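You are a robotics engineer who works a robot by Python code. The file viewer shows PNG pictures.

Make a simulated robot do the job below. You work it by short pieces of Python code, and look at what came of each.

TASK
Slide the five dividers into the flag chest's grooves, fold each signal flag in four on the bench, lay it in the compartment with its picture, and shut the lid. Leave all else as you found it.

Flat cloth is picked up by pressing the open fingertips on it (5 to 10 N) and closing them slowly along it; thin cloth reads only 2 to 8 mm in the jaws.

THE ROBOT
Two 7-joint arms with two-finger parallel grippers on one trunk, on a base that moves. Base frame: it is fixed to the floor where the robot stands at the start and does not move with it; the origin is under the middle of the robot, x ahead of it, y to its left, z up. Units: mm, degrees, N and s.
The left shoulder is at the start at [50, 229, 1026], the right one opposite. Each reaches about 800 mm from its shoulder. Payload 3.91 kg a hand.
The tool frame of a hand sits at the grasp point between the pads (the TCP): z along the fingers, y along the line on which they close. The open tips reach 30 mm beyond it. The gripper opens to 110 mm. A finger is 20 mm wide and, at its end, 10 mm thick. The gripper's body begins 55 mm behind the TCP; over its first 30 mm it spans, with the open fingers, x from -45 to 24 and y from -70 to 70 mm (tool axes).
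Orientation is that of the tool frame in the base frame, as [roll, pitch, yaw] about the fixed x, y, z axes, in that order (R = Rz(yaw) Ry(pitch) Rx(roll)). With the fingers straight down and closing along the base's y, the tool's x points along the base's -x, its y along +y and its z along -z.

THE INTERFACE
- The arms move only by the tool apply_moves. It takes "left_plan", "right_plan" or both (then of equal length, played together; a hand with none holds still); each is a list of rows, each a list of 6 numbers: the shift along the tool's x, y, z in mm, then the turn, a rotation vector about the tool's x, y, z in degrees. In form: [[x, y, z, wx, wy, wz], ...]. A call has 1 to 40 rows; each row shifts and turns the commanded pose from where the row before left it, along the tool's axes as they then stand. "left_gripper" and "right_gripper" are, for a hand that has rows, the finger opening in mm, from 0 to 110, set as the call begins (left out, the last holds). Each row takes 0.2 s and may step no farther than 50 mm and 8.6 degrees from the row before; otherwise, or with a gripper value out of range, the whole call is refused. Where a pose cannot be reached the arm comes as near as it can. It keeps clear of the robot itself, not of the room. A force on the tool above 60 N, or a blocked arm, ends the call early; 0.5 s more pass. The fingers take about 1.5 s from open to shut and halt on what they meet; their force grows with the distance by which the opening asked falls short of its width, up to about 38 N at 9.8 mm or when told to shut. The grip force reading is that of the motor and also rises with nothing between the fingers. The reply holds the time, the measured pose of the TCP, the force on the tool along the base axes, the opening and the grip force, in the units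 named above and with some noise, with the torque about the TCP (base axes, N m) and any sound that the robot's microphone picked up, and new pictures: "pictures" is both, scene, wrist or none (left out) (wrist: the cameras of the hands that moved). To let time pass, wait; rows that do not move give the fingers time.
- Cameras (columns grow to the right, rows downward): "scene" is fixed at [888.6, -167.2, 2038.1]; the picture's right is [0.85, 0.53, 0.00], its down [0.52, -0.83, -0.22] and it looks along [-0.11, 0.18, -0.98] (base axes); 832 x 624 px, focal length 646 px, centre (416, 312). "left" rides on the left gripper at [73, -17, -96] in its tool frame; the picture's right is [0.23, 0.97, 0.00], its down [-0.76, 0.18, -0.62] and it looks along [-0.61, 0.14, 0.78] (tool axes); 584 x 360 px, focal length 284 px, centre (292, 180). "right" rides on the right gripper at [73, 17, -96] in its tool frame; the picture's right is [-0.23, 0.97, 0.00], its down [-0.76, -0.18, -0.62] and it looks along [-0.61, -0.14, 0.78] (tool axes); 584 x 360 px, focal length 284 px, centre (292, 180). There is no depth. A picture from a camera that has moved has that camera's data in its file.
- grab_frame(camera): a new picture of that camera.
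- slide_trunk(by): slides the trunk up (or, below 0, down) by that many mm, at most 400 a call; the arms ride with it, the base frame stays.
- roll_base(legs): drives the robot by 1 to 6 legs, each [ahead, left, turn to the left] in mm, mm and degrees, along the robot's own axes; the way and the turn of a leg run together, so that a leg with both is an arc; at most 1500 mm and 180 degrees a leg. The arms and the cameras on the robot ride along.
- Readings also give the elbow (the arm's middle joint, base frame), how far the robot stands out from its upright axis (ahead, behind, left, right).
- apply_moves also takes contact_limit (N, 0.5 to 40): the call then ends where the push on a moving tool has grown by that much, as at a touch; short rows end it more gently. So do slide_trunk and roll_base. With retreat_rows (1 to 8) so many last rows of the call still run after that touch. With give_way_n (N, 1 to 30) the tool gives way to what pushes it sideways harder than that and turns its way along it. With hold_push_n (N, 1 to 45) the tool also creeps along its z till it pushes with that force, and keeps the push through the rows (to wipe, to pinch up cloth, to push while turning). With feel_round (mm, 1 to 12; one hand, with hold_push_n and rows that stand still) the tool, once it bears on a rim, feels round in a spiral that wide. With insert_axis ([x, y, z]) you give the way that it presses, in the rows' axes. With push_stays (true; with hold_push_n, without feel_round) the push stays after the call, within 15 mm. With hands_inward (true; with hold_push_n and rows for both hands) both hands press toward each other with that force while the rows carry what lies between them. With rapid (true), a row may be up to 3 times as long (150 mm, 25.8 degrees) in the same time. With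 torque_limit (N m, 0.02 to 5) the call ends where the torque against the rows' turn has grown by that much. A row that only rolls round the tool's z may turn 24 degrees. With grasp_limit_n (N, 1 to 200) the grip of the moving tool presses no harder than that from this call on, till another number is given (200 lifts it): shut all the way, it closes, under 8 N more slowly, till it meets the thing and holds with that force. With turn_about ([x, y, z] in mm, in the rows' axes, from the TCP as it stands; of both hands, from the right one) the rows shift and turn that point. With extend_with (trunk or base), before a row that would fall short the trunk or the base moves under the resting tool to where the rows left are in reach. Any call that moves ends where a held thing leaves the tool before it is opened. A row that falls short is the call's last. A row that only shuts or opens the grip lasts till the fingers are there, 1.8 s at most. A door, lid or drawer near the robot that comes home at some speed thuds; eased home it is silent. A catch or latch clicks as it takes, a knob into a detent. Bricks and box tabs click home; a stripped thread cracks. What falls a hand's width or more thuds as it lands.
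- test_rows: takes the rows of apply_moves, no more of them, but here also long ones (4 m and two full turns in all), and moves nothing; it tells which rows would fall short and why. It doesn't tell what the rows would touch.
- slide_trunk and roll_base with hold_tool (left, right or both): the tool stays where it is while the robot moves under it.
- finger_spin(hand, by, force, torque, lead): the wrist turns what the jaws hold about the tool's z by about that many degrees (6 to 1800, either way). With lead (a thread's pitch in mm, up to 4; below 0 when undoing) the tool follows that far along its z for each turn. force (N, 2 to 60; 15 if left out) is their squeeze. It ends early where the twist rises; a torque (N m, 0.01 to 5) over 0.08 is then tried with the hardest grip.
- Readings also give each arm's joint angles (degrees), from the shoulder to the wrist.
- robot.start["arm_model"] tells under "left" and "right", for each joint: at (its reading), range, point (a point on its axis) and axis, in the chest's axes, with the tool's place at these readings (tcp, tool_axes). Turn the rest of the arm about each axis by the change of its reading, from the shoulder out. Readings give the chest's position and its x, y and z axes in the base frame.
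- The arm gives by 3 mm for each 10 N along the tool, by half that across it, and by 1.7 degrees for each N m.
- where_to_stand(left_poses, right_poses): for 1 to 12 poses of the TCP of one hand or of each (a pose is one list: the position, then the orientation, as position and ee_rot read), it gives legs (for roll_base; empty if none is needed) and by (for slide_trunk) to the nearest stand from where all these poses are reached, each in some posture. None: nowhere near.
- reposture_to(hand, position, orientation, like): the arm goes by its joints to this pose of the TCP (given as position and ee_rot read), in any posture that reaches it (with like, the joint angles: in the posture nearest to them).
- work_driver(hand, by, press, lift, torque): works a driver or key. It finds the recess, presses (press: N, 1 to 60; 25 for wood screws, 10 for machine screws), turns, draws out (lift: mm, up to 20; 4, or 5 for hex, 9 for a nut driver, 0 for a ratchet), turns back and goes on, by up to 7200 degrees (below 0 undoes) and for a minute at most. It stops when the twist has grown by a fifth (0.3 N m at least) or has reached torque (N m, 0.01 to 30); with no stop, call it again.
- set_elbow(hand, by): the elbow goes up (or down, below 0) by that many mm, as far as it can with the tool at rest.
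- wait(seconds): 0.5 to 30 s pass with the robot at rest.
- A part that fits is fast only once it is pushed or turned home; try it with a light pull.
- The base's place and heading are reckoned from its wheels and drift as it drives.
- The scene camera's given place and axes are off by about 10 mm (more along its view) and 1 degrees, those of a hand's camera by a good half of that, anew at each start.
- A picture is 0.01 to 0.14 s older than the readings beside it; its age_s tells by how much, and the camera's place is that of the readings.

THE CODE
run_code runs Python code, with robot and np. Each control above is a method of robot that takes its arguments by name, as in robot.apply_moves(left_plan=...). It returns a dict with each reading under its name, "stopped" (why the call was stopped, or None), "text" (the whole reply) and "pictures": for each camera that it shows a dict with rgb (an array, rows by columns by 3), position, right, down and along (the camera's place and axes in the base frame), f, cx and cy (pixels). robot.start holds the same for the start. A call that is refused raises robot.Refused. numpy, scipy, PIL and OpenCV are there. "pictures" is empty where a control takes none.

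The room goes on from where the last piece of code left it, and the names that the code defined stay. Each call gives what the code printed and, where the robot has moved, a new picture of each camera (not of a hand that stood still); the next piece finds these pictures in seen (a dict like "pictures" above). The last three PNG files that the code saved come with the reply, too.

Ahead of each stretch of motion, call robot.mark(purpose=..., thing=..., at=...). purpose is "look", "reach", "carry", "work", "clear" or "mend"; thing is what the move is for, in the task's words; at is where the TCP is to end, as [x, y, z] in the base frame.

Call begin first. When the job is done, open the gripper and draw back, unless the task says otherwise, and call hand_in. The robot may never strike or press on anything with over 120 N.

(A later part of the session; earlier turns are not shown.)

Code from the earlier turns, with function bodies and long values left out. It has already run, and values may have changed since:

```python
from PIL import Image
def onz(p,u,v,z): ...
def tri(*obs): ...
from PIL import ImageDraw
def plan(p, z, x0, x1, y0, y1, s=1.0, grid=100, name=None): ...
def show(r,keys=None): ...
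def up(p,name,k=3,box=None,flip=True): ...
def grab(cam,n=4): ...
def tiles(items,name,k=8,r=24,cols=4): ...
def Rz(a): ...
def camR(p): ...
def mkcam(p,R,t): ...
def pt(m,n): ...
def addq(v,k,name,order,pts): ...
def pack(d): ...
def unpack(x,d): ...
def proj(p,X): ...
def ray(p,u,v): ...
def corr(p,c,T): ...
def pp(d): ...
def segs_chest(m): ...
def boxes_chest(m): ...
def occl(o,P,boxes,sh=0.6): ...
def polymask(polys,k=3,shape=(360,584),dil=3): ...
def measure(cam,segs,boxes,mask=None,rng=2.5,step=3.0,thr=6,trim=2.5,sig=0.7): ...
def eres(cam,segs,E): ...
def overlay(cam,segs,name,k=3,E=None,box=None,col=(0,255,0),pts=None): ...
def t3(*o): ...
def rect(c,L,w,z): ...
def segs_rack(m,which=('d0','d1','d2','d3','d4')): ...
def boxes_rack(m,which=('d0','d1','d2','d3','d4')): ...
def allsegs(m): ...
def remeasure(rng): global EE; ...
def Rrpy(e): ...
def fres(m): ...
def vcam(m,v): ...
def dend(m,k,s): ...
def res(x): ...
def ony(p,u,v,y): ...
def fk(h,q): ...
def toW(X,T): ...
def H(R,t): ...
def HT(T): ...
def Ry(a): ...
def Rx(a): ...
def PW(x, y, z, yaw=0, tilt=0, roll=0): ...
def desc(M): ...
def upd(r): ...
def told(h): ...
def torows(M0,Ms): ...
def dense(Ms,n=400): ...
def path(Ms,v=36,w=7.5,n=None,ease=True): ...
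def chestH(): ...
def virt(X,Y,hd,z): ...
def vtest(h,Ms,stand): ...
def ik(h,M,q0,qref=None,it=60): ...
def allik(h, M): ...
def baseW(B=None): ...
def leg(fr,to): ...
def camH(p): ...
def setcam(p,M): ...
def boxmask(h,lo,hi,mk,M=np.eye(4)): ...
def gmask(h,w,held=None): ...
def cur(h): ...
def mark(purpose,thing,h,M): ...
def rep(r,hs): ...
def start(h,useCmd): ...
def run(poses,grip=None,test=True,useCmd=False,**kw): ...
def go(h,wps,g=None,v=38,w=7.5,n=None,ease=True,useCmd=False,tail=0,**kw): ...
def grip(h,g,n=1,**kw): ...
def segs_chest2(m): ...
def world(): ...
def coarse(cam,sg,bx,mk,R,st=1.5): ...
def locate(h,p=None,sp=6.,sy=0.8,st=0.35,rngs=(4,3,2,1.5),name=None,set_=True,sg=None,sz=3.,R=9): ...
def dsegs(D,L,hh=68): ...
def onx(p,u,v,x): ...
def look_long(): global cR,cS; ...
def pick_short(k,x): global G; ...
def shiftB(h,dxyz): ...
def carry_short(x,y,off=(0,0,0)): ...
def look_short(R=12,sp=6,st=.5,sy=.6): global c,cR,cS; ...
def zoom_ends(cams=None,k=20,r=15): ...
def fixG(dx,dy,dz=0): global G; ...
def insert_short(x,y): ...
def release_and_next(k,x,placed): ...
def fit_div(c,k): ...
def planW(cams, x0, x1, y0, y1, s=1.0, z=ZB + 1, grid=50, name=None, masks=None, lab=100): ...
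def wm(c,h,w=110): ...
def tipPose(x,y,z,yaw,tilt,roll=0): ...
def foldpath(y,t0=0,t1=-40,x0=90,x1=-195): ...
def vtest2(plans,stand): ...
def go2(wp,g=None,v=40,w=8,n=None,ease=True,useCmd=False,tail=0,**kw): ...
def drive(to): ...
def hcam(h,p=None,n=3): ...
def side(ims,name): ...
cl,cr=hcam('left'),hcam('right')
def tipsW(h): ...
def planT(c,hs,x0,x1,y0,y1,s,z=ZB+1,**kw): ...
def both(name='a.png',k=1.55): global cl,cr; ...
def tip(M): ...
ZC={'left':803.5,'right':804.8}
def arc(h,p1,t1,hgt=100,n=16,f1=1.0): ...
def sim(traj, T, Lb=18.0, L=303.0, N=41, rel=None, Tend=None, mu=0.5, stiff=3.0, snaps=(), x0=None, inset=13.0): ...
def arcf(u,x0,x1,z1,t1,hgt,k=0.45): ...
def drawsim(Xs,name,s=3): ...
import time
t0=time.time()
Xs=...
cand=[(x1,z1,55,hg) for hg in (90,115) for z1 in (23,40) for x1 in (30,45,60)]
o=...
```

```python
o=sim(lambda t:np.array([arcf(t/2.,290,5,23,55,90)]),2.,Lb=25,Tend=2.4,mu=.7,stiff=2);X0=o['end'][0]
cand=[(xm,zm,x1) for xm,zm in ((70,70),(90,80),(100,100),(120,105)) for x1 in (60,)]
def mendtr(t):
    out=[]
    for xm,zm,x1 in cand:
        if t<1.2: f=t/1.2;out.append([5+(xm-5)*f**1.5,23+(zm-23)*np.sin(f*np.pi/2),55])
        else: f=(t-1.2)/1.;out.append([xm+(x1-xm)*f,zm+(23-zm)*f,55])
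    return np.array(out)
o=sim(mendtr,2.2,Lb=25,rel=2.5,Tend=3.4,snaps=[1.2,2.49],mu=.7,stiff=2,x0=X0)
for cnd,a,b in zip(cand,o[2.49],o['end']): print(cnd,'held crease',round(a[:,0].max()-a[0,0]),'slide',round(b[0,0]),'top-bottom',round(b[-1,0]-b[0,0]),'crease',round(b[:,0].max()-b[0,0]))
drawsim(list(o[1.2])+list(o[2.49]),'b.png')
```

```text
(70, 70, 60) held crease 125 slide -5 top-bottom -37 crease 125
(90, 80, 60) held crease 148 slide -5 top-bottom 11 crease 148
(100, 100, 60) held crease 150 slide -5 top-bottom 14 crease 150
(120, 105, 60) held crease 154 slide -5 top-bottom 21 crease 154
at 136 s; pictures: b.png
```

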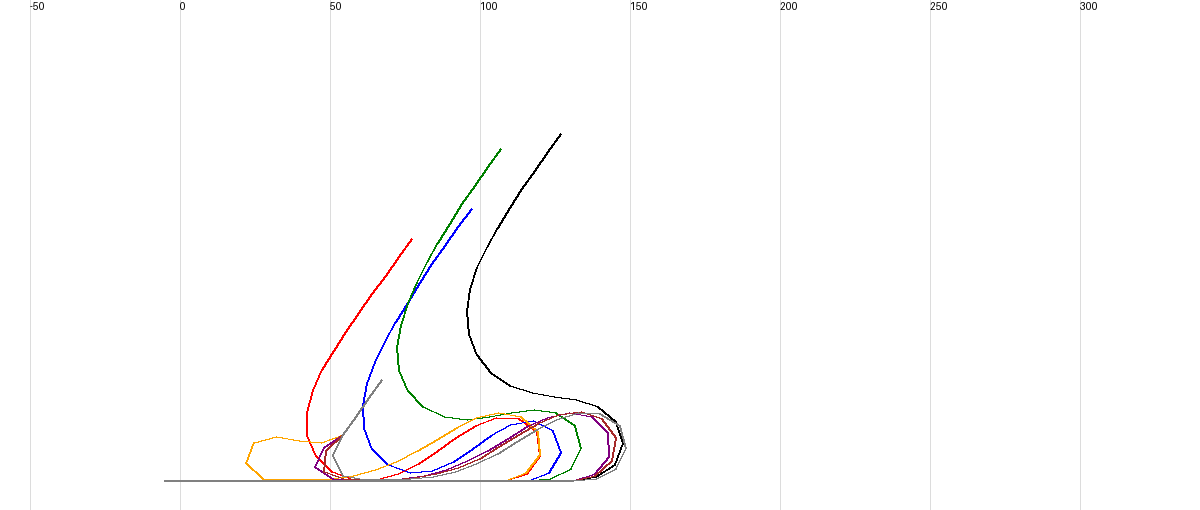

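```python
XN={'left':-188.,'right':-197.};YH={'left':848.,'right':696.}
wp={h:[tipPose(XN[h]+x,YH[h],ZC[h]+z,180,-55) for x,z in [(35,75),(85,103),(112,105),(92,68),(60,23)]] for h in XN}
mark('mend','signal flag S','left',wp['left'][-1])
r=go2(wp,v=20);both('b.png')
side([planT(c,['left','right'],-260,40,600,950,2.5,z=z,lab=50) for c,z in ((cl,803),(cr,804))],'a.png')
```

```text
left [-151.74  847.85  843.    179.8   -55.2    -0.1 ] F [0.4 0.3 0.4] Tq [-0.02  0.06 -0.03] w 2.4 g 22.5 q [94, 5, -140, 128, -159, 94, 146] elb [-167. 1023. 1152.]
right [-161.88  695.39  844.8   179.8   -54.9    -0.1 ] F [ 0.  -1.1  0.4] Tq [0.07 0.03 0.12] w 2.7 g 19.0 q [93, 9, -142, 132, -163, 95, 145] elb [-171.  520. 1150.]
t 139.0 chest z 1147.2 stopped: None ["left joints allow a turn about the tool's z of: [330.0, -30.0]", "right joints allow a turn about the tool's z of: [20.0, -320.0]"]
at 139 s; pictures: scene, right, left, b.png, a.png
```

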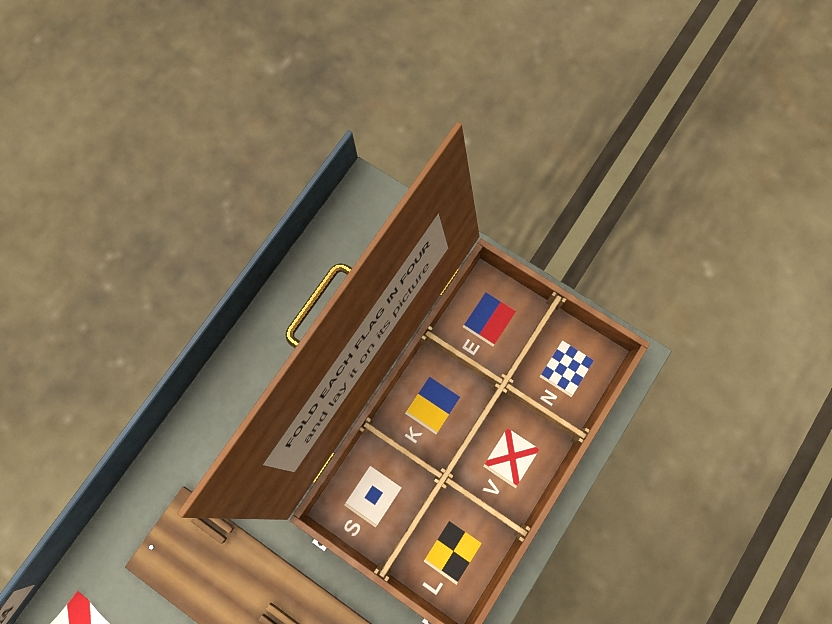

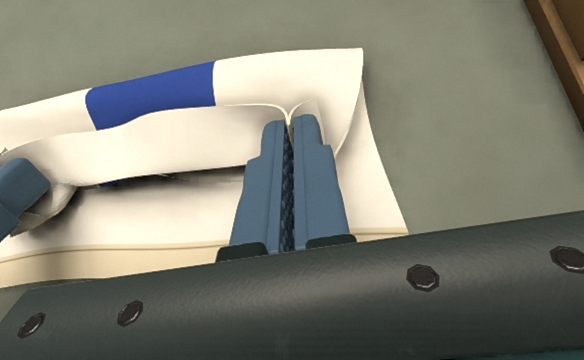

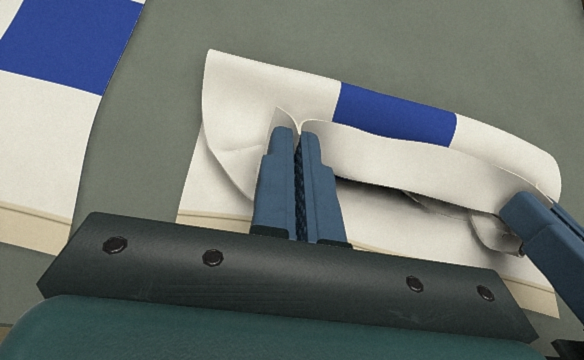

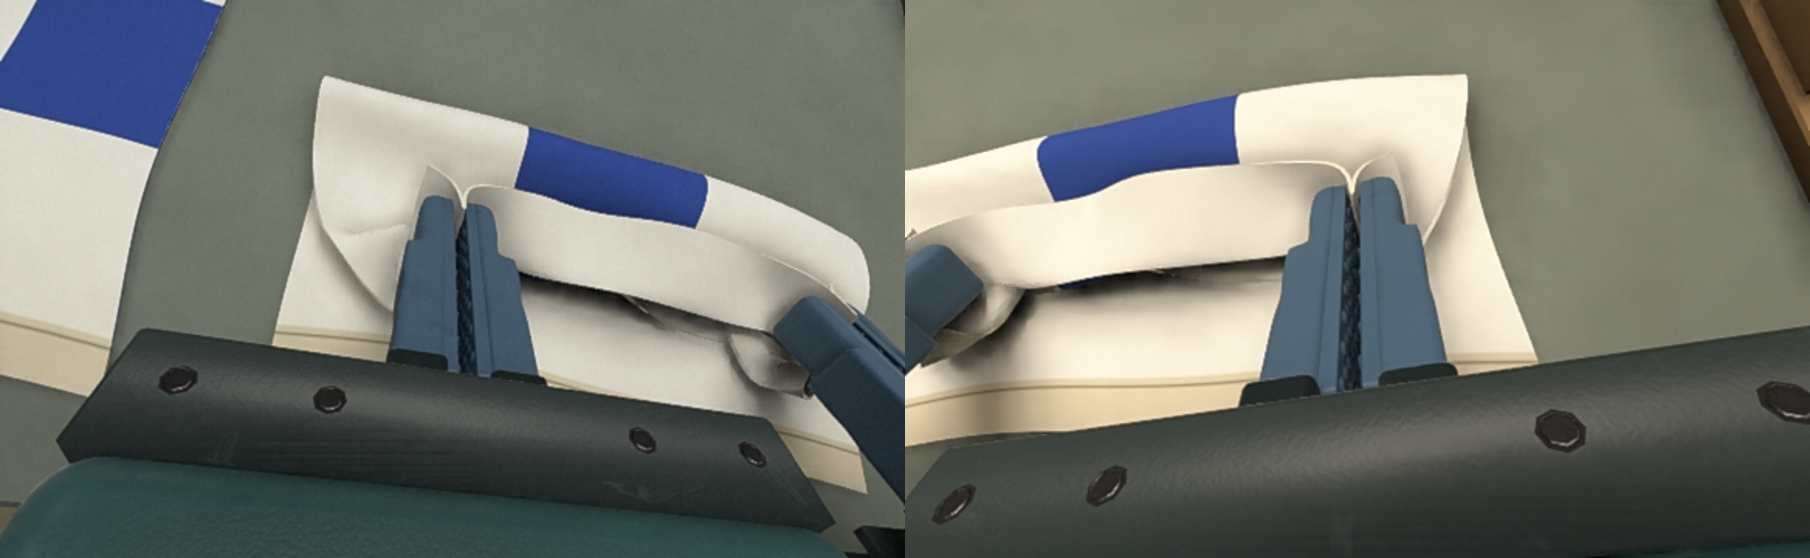

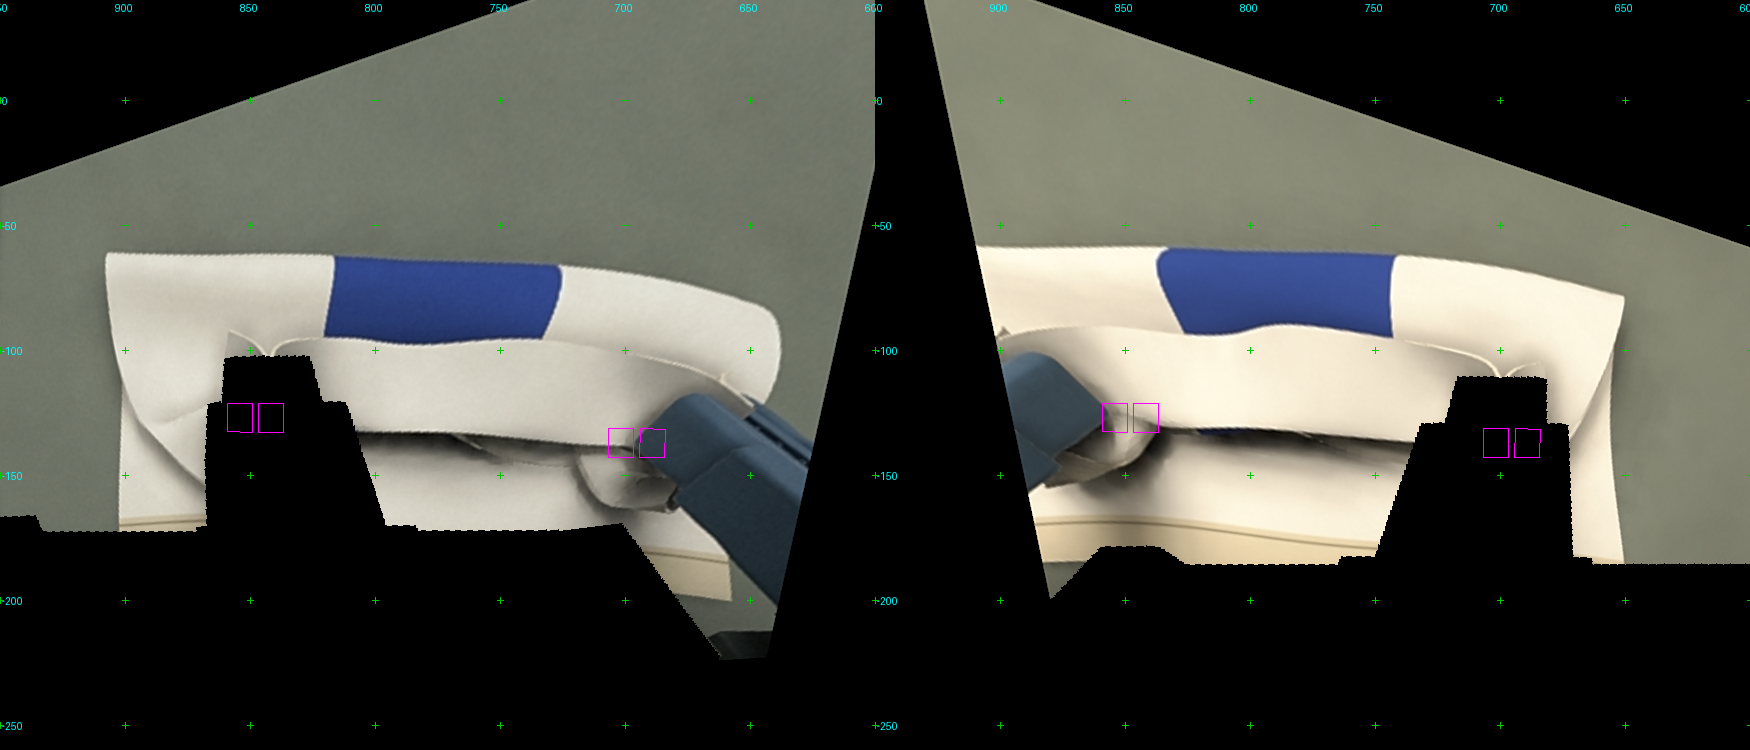

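```python
wp={h:[tipPose(XN[h]+x,YH[h],ZC[h]+z,180,t) for x,z,t in [(85,90,-58),(150,138,-62)]] for h in XN}
mark('mend','signal flag S','left',wp['left'][-1])
r=go2(wp,v=22);both('b.png')
side([planT(c,['left','right'],-260,40,600,950,2.5,z=z,lab=50) for c,z in ((cl,803),(cr,804))],'a.png')
```

```text
left [-64.06 848.07 955.6  179.8  -61.7   -0.3 ] F [0.3 0.1 0.1] Tq [-0.    0.03 -0.01] w 2.4 g 22.3 q [112, 13, -132, 126, -152, 82, 134] elb [-189. 1067. 1246.]
right [-73.23 695.91 957.2  179.7  -62.2   -0.1 ] F [ 0.2 -1.2  0.3] Tq [0.05 0.06 0.14] w 2.7 g 19.1 q [112, 18, -135, 130, -156, 83, 134] elb [-197.  478. 1248.]
t 141.2 chest z 1146.6 stopped: None ["left joints allow a turn about the tool's z of: [320.0, -60.0]", "right joints allow a turn about the tool's z of: [60.0, -320.0]"]
at 141 s; pictures: scene, right, left, b.png, a.png
```

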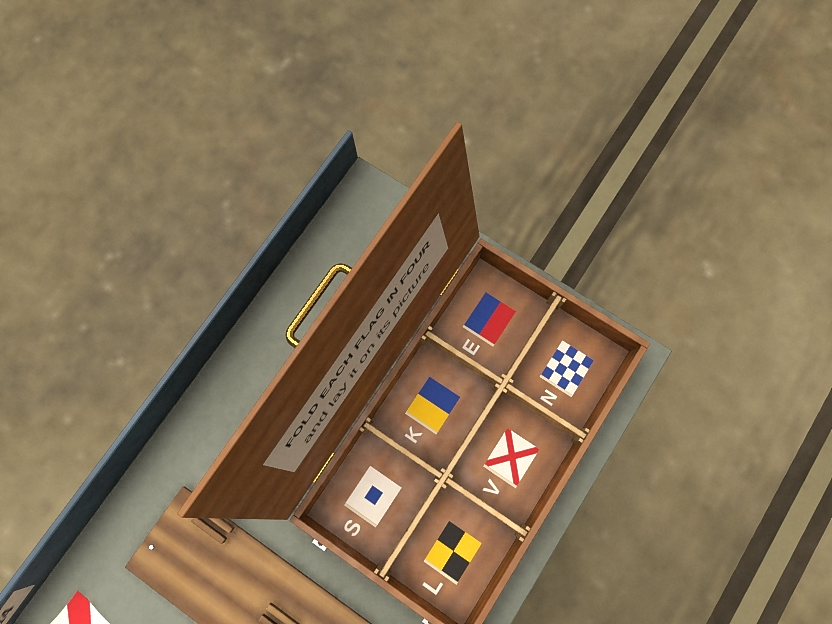

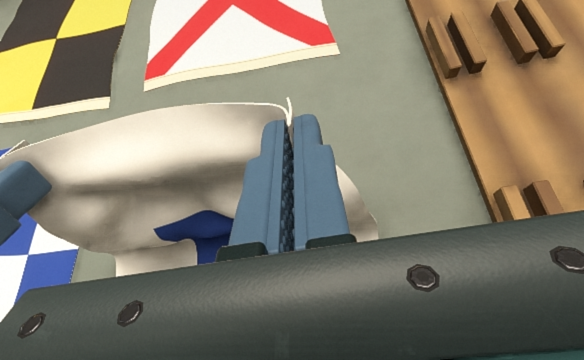

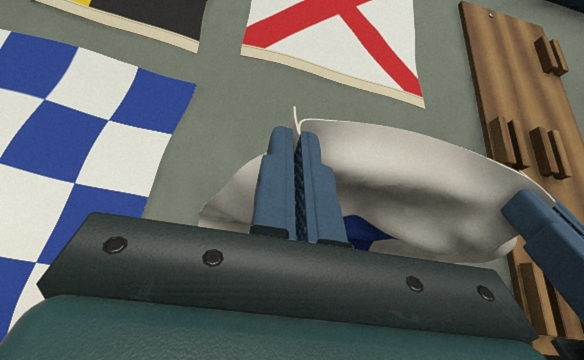

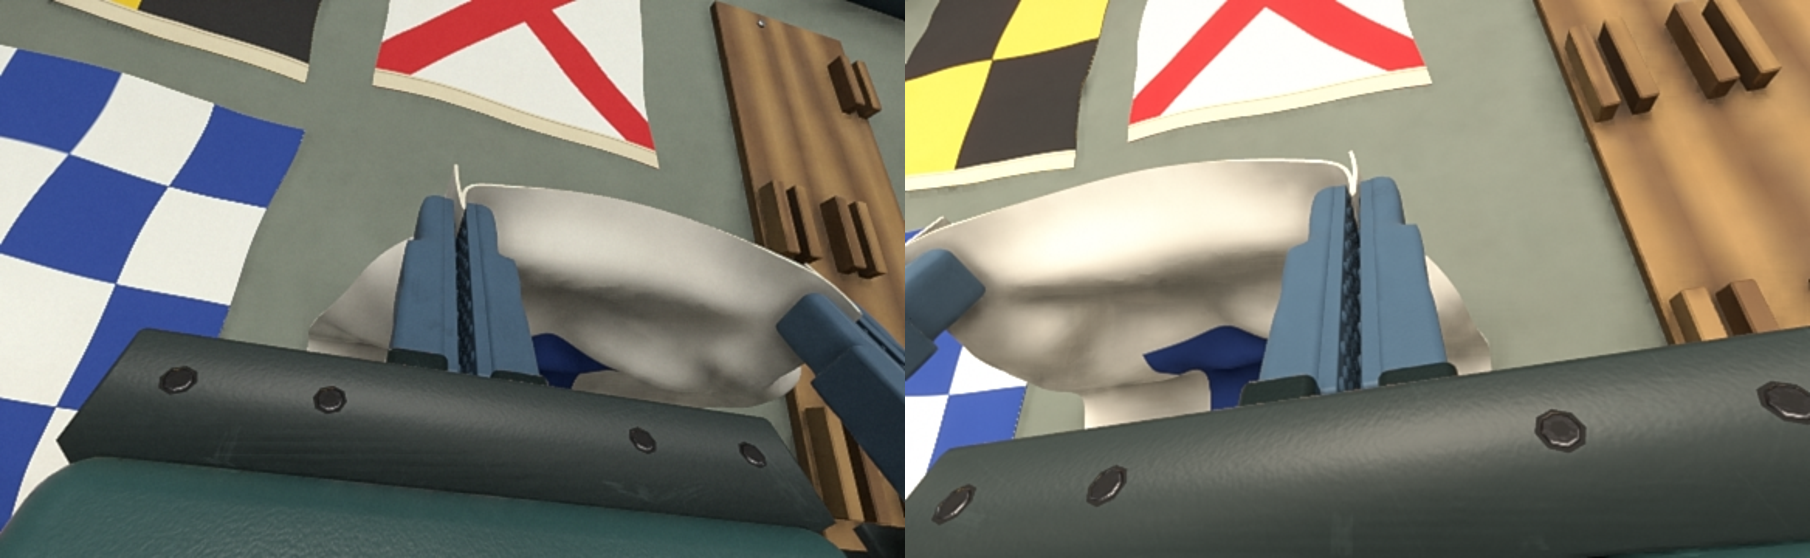

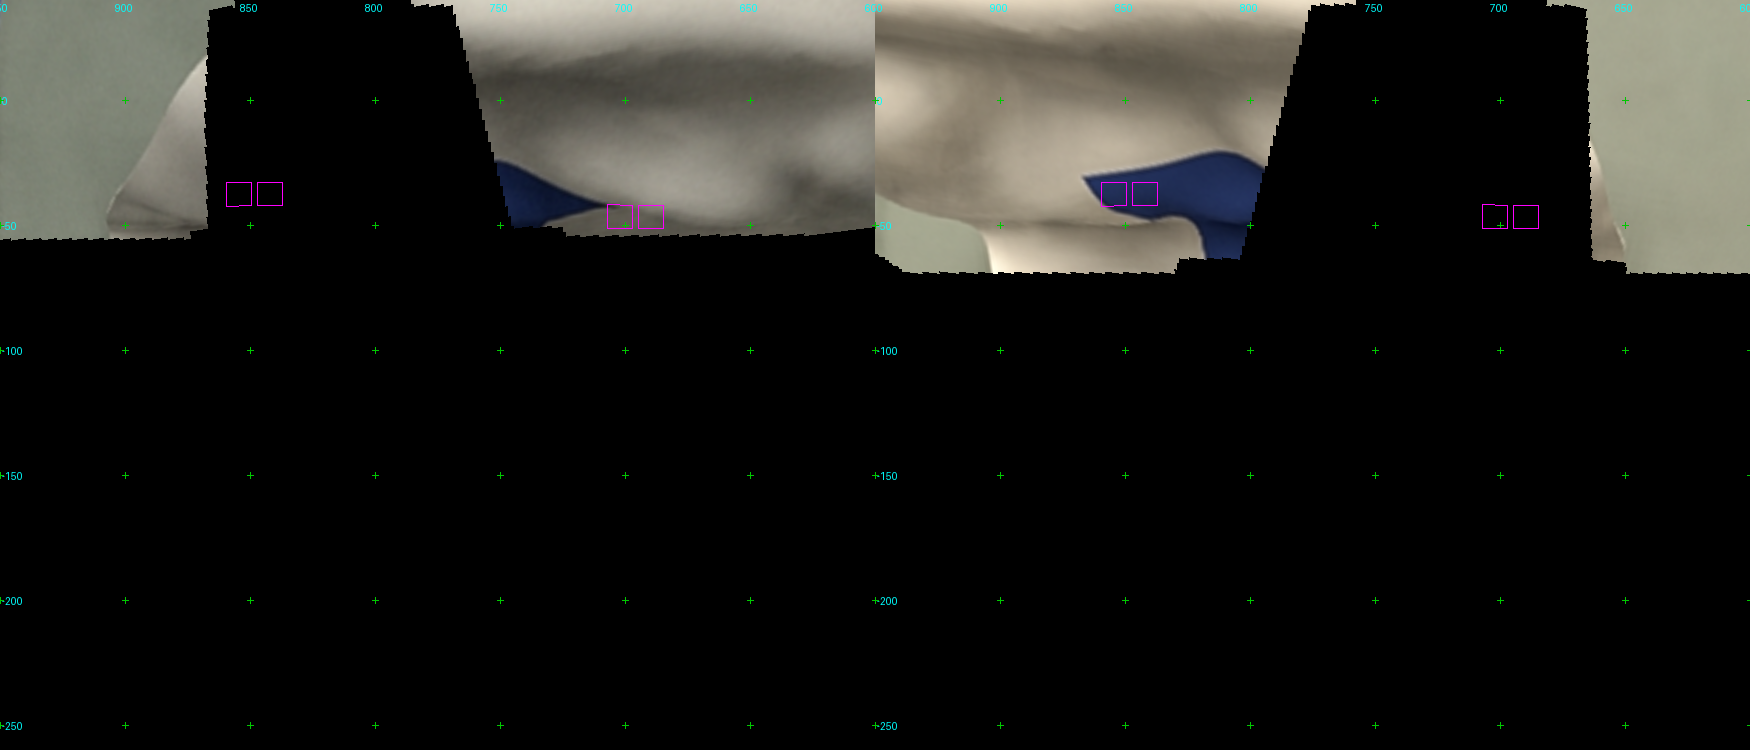

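```python
wp={h:[tipPose(XN[h]+x,YH[h],ZC[h]+z,180,t) for x,z,t in [(54,28,-68)]] for h in XN}
mark('work','signal flag S','left',wp['left'][-1])
r=go2(wp,v=20);both('b.png')
side([planT(c,['left','right'],-260,40,600,950,2.5,z=z,lab=50) for c,z in ((cl,803),(cr,804))],'a.png')
```

```text
Traceback (most recent call last):
  File "code60", line 4, in <module>
    r=go2(wp,v=20);both('b.png')
  File "code48", line 6, in go2
    return run(P,None if g is None else ({h:g for h in wp} if np.isscalar(g) else g),useCmd=useCmd,**kw)
  File "code25", line 17, in run
    if 'every row is in reach' not in t['text']: raise RuntimeError(t['text'])
                                                 ^^^^^^^^^^^^^^^^^^^^^^^^^^^^^
RuntimeError: right hand would fall short: row 7, 8 (row 7: joint 3, 5 at its end (1 is at the shoulder); short by 11.0 mm and 1.0 degrees; another posture of the arm reaches the last pose; with extend_with the robot looks for a place from which the rows are in reach)
at 141 s; pictures: scene
```

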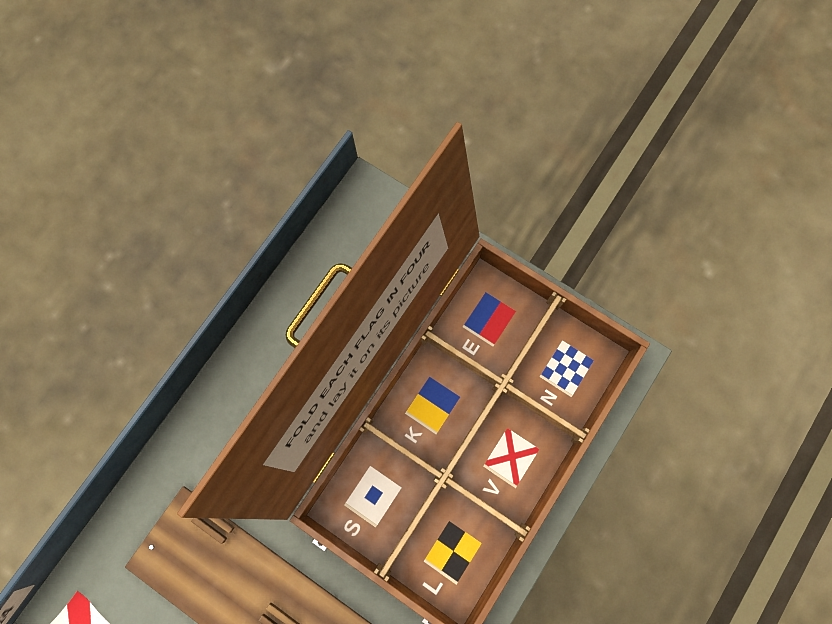

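```python
wp={h:[tipPose(XN[h]+x,YH[h],ZC[h]+z,180,t) for x,z,t in [(54,26,-58)]] for h in XN}
r=go2(wp,v=20);both('b.png')
side([planT(c,['left','right'],-260,40,600,950,2.5,z=z,lab=50) for c,z in ((cl,803),(cr,804))],'a.png')
```

```text
left [-159.6   848.01  844.6   179.8   -58.2    -0.2 ] F [0.5 0.5 0.1] Tq [-0.01  0.04 -0.04] w 2.4 g 22.0 q [92, 3, -140, 128, -162, 99, 147] elb [-168. 1016. 1140.]
right [-168.9   696.15  847.   -179.8   -58.2     0.  ] F [ 0.4 -1.2  0.7] Tq [0.08 0.05 0.14] w 2.7 g 19.3 q [93, 5, -144, 132, -164, 99, 150] elb [-169.  541. 1149.]
t 143.6 chest z 1147.0 stopped: None ["left joints allow a turn about the tool's z of: [330.0, -30.0]", "right joints allow a turn about the tool's z of: [20.0, -320.0]"]
at 144 s; pictures: scene, right, left, b.png, a.png
```

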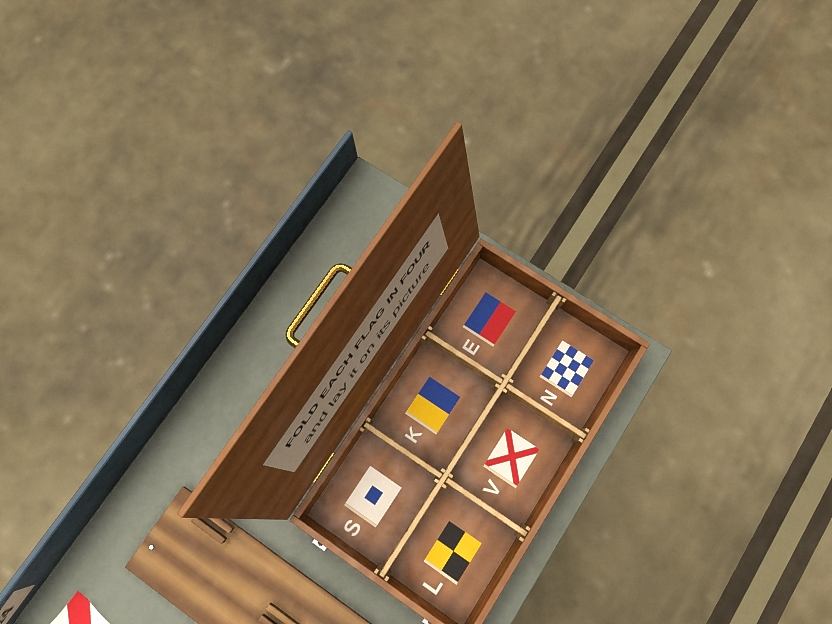

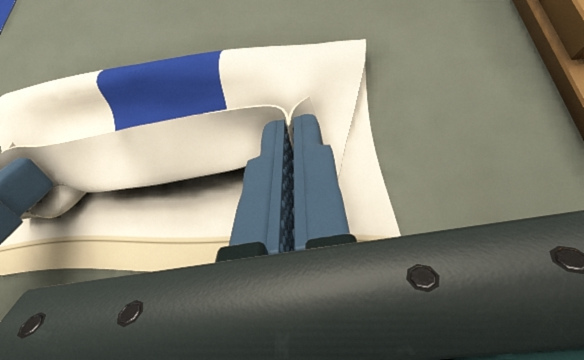

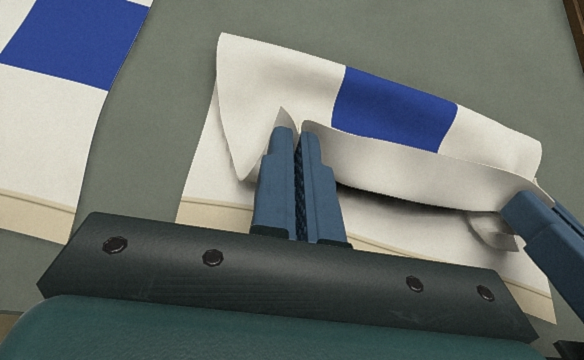

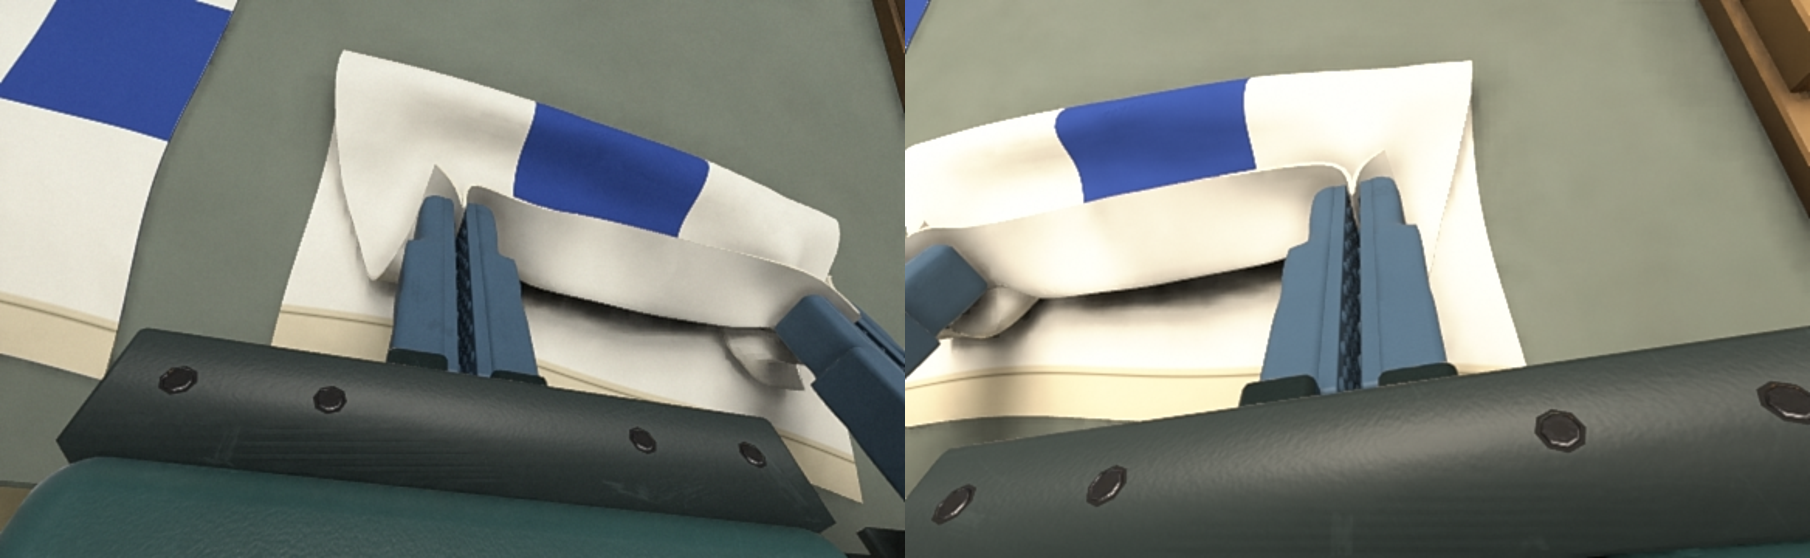

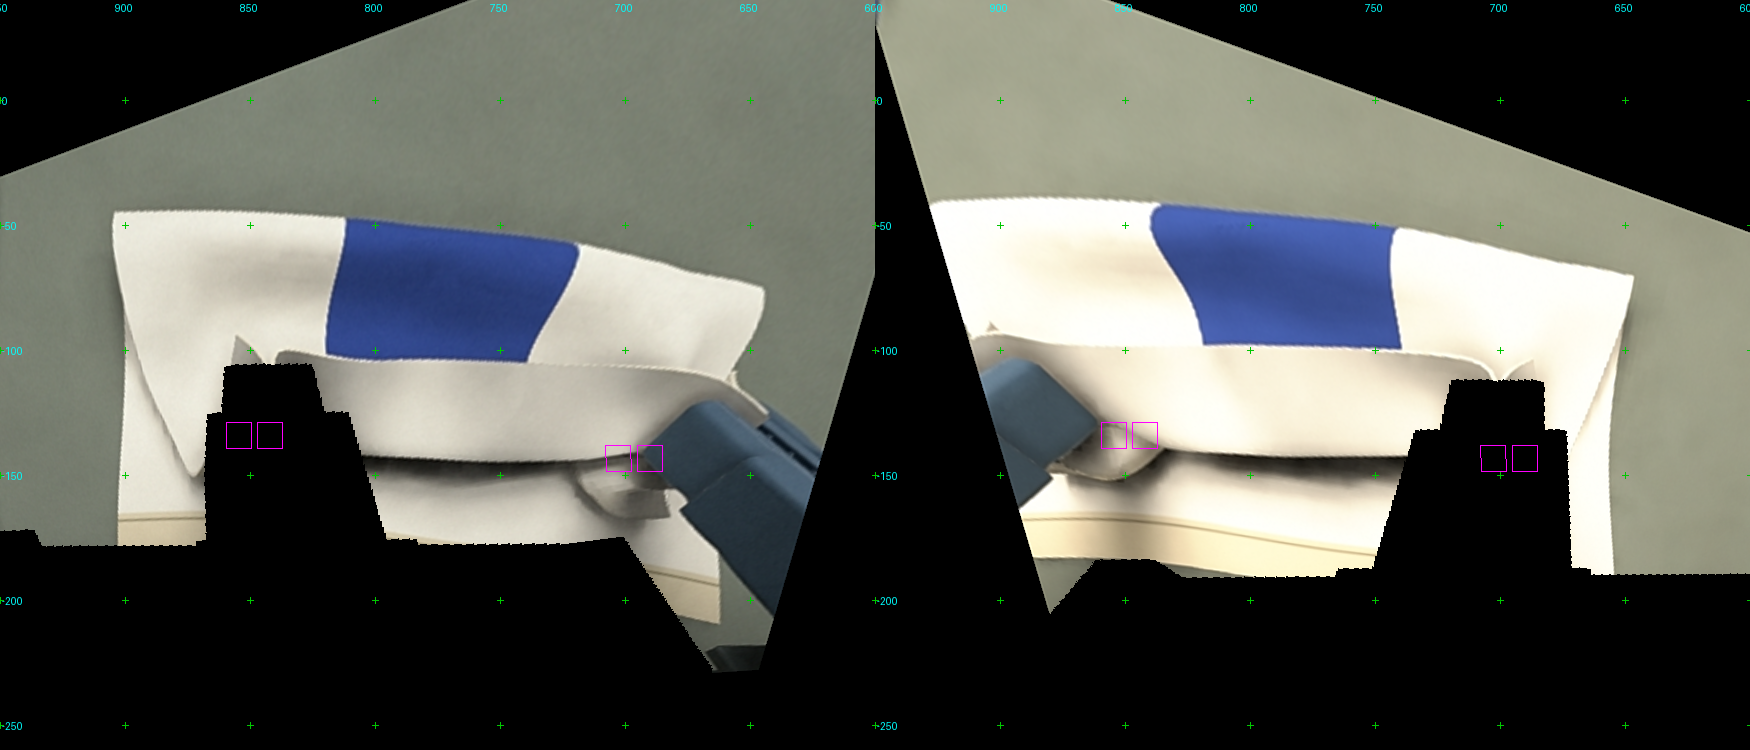

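```python
sg={'left':1,'right':-1}
wp={h:[tipPose(XN[h]+36,YH[h]+sg[h]*12,ZC[h]+22,180,-56),tipPose(XN[h]+8,YH[h]+sg[h]*22,ZC[h]+24,180,-52)] for h in XN}
mark('clear','signal flag S','left',wp['left'][-1])
r=go2(wp,g=40,n=5,ease=False);both('b.png')
side([planT(c,['left','right'],-260,40,600,950,2.5,z=z,lab=50) for c,z in ((cl,803),(cr,804))],'a.png')
```

```text
left [-203.34  870.49  846.3   180.    -52.2     0.1 ] F [0.5 0.3 0. ] Tq [-0.02  0.04 -0.03] w 40.5 g 0.0 q [91, 6, -141, 136, -160, 101, 149] elb [-168. 1028. 1139.]
right [-212.52  673.38  847.2   179.9   -51.8    -0.1 ] F [ 0.4 -1.1  0.2] Tq [0.09 0.06 0.12] w 39.4 g 0.0 q [93, 7, -146, 140, -163, 101, 153] elb [-171.  532. 1148.]
t 145.1 chest z 1147.9 stopped: None ["left joints allow a turn about the tool's z of: [330.0, -30.0]", "right joints allow a turn about the tool's z of: [20.0, -320.0]"]
at 145 s; pictures: scene, right, left, b.png, a.png
```

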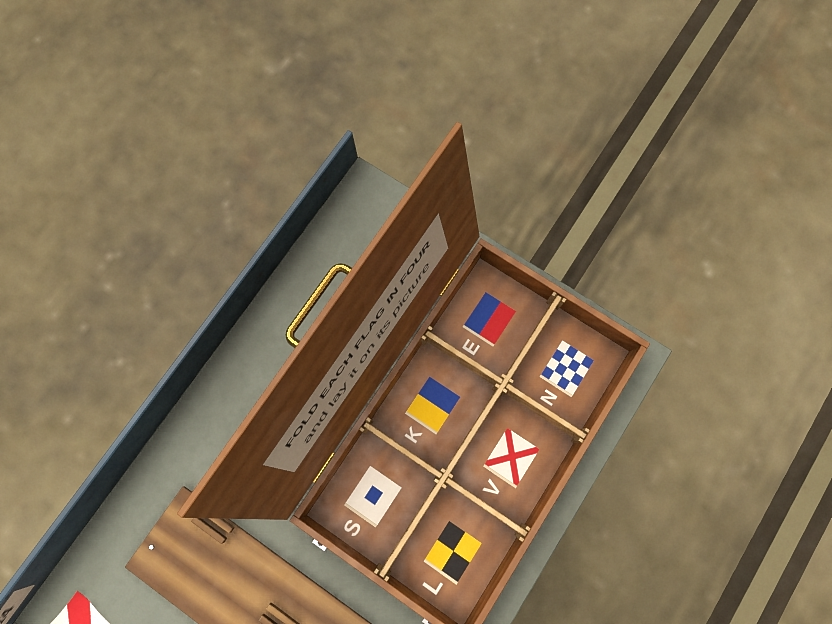

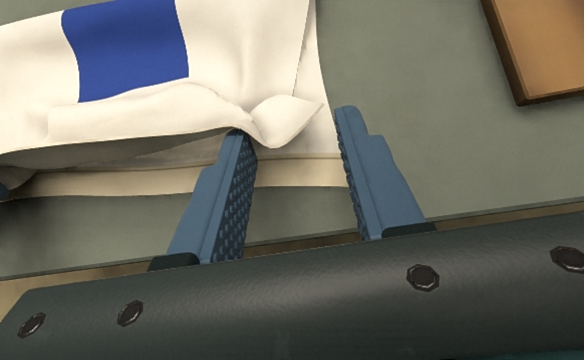

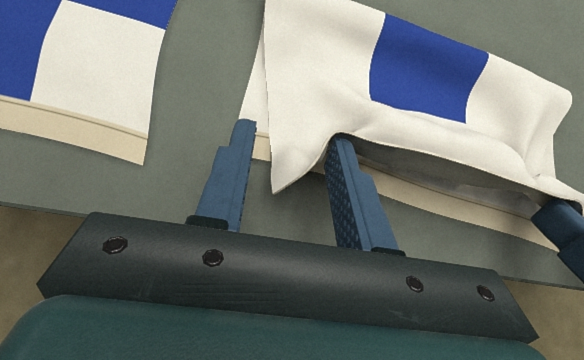

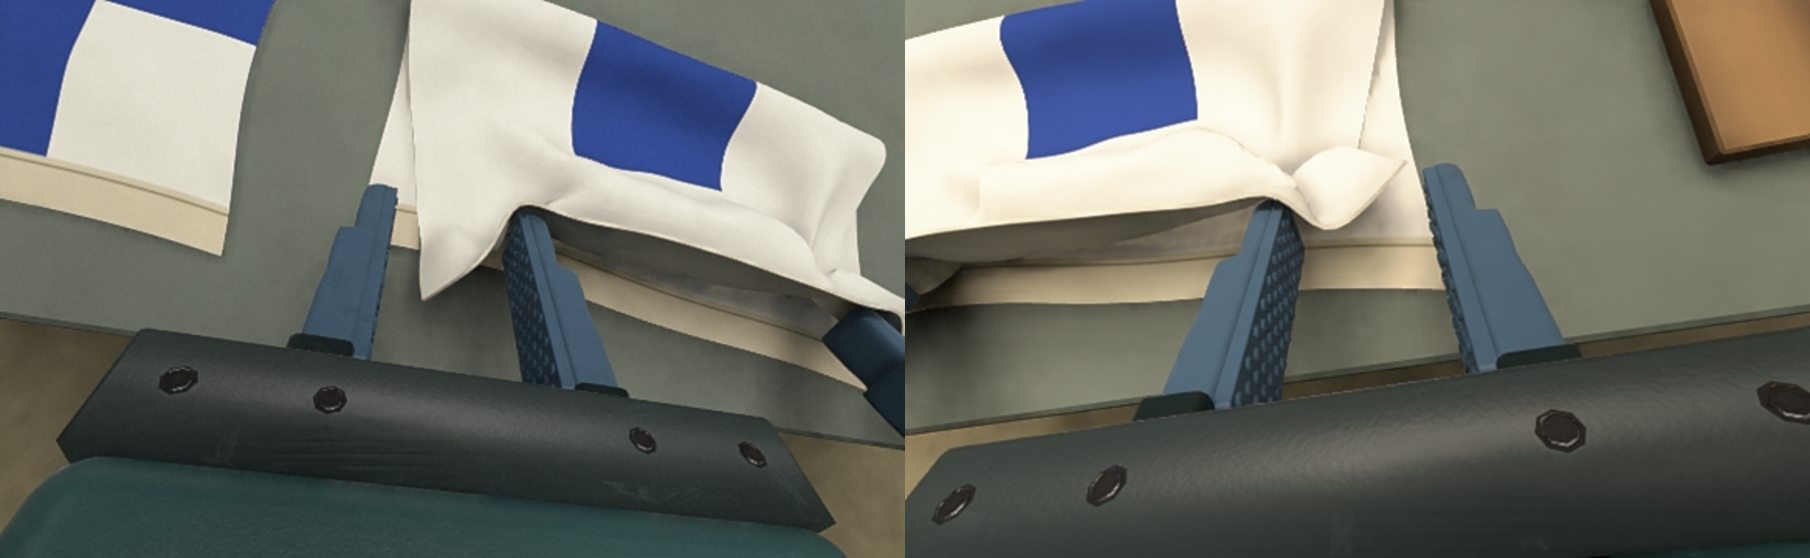

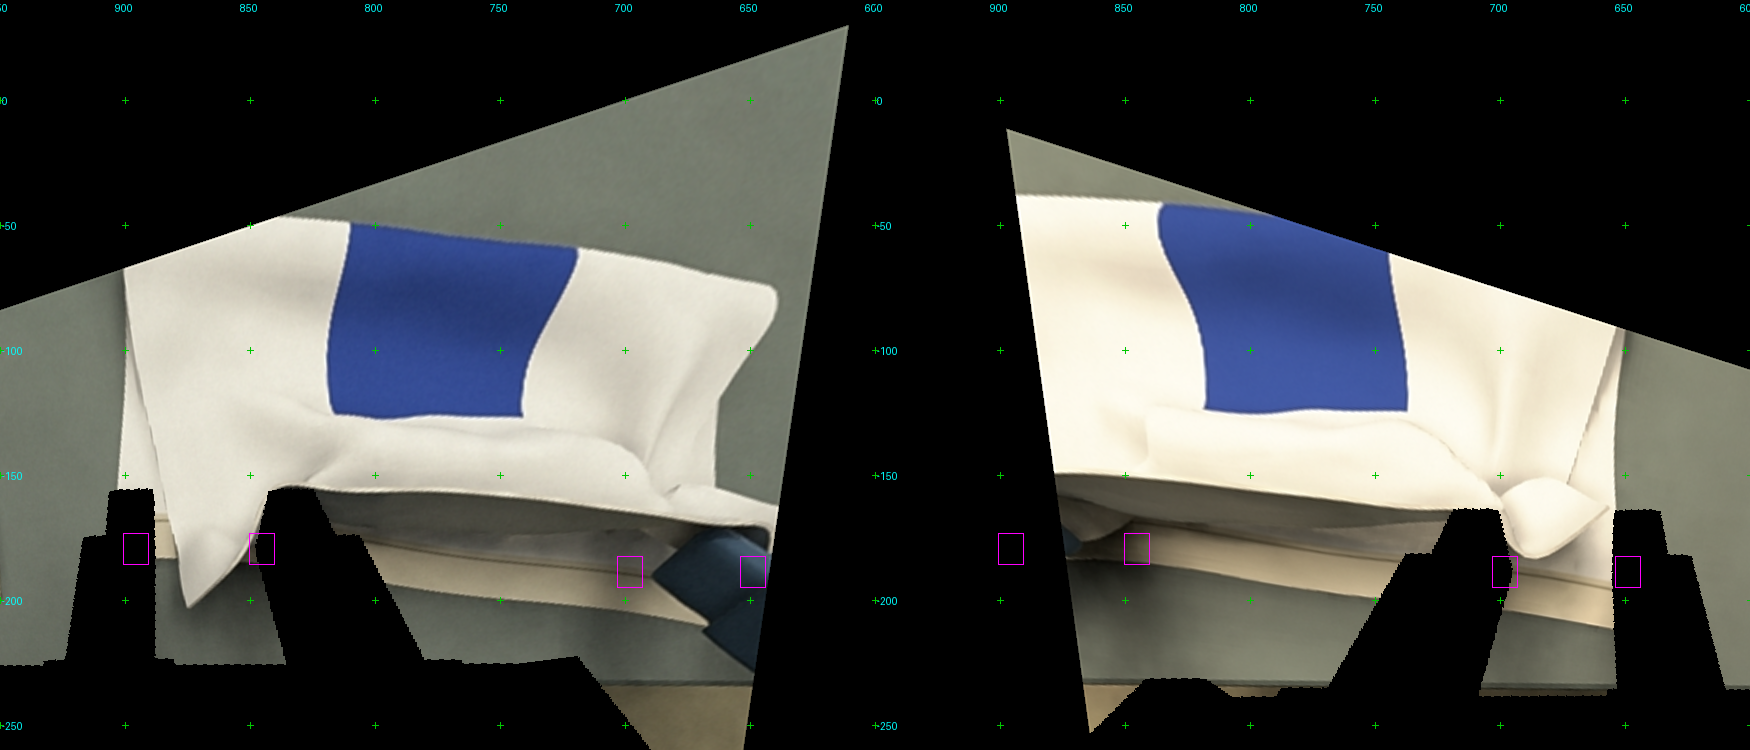

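```python
wp={h:[tipPose(XN[h]-30,YH[h]+sg[h]*40,ZC[h]+22,180,-40),tipPose(XN[h]-35,YH[h]+sg[h]*42,ZC[h]+60,180,-33),tipPose(XN[h]+55,YH[h]+sg[h]*35,ZC[h]+130,180,-25)] for h in XN}
mark('clear','signal flag S','left',wp['left'][-1])
r=go2(wp,v=25,g=60);both('b.png')
side([planT(c,[],-260,40,600,950,2.5,z=z,lab=50) for c,z in ((cl,803),(cr,804))],'a.png')
```

```text
Traceback (most recent call last):
  File "code63", line 4, in <module>
    r=go2(wp,v=25,g=60);both('b.png')
  File "code48", line 6, in go2
    return run(P,None if g is None else ({h:g for h in wp} if np.isscalar(g) else g),useCmd=useCmd,**kw)
  File "code25", line 17, in run
    if 'every row is in reach' not in t['text']: raise RuntimeError(t['text'])
                                                 ^^^^^^^^^^^^^^^^^^^^^^^^^^^^^
RuntimeError: left hand would fall short: row 3, 4, 5 (row 3: joint 4 at its end (1 is at the shoulder); short by 9.0 mm and 3.0 degrees; another posture of the arm reaches the last pose; with extend_with the robot looks for a place from which the rows are in reach)
right hand would fall short: row 2, 3, 4, 5, 6, 7 (row 2: the arm would meet the robot's body; short by 17.0 mm and 5.0 degrees; another posture of the arm reaches the last pose; with extend_with the robot looks for a place from which the rows are in reach)
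at 145 s; pictures: scene
```

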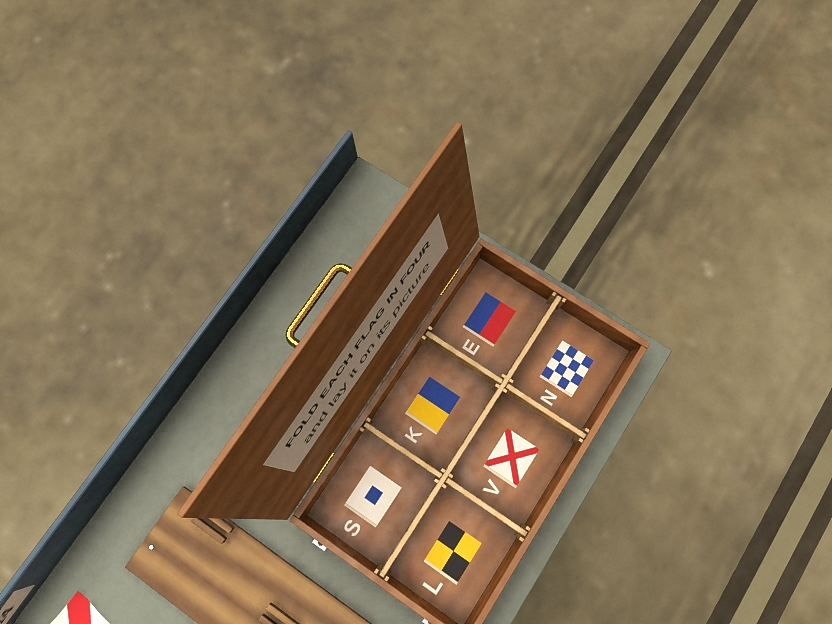

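```python
wp={h:[tipPose(XN[h]-8,YH[h]+sg[h]*28,ZC[h]+20,180,-36),tipPose(XN[h]-28,YH[h]+sg[h]*34,ZC[h]+22,180,-20),tipPose(XN[h]-24,YH[h]+sg[h]*34,ZC[h]+55,180,-12),tipPose(XN[h]+75,YH[h]+sg[h]*30,ZC[h]+130,180,-18)] for h in XN}
r=go2(wp,v=28,g=46);both('b.png')
side([planT(c,[],-260,40,600,950,2.5,z=z,lab=50) for c,z in ((cl,803),(cr,804))],'a.png')
```

```text
left [-121.12  877.57  962.1  -179.9   -17.8    -0.1 ] F [-0.1  0.2  0.1] Tq [-0.03 -0.01 -0.01] w 45.6 g 0.1 q [116, 30, -118, 123, -98, 66, 93] elb [-224. 1151. 1259.]
right [-131.17  665.88  963.9  -179.7   -17.7     0.2 ] F [-0.2 -0.6  0.1] Tq [ 0.07 -0.02  0.02] w 45.6 g 0.0 q [114, 37, -116, 126, -100, 70, 90] elb [-240.  387. 1243.]
t 148.0 chest z 1146.8 stopped: None ["left joints allow a turn about the tool's z of: [260.0, -80.0]", "right joints allow a turn about the tool's z of: [80.0, -260.0]"]
at 148 s; pictures: scene, right, left, b.png, a.png
```

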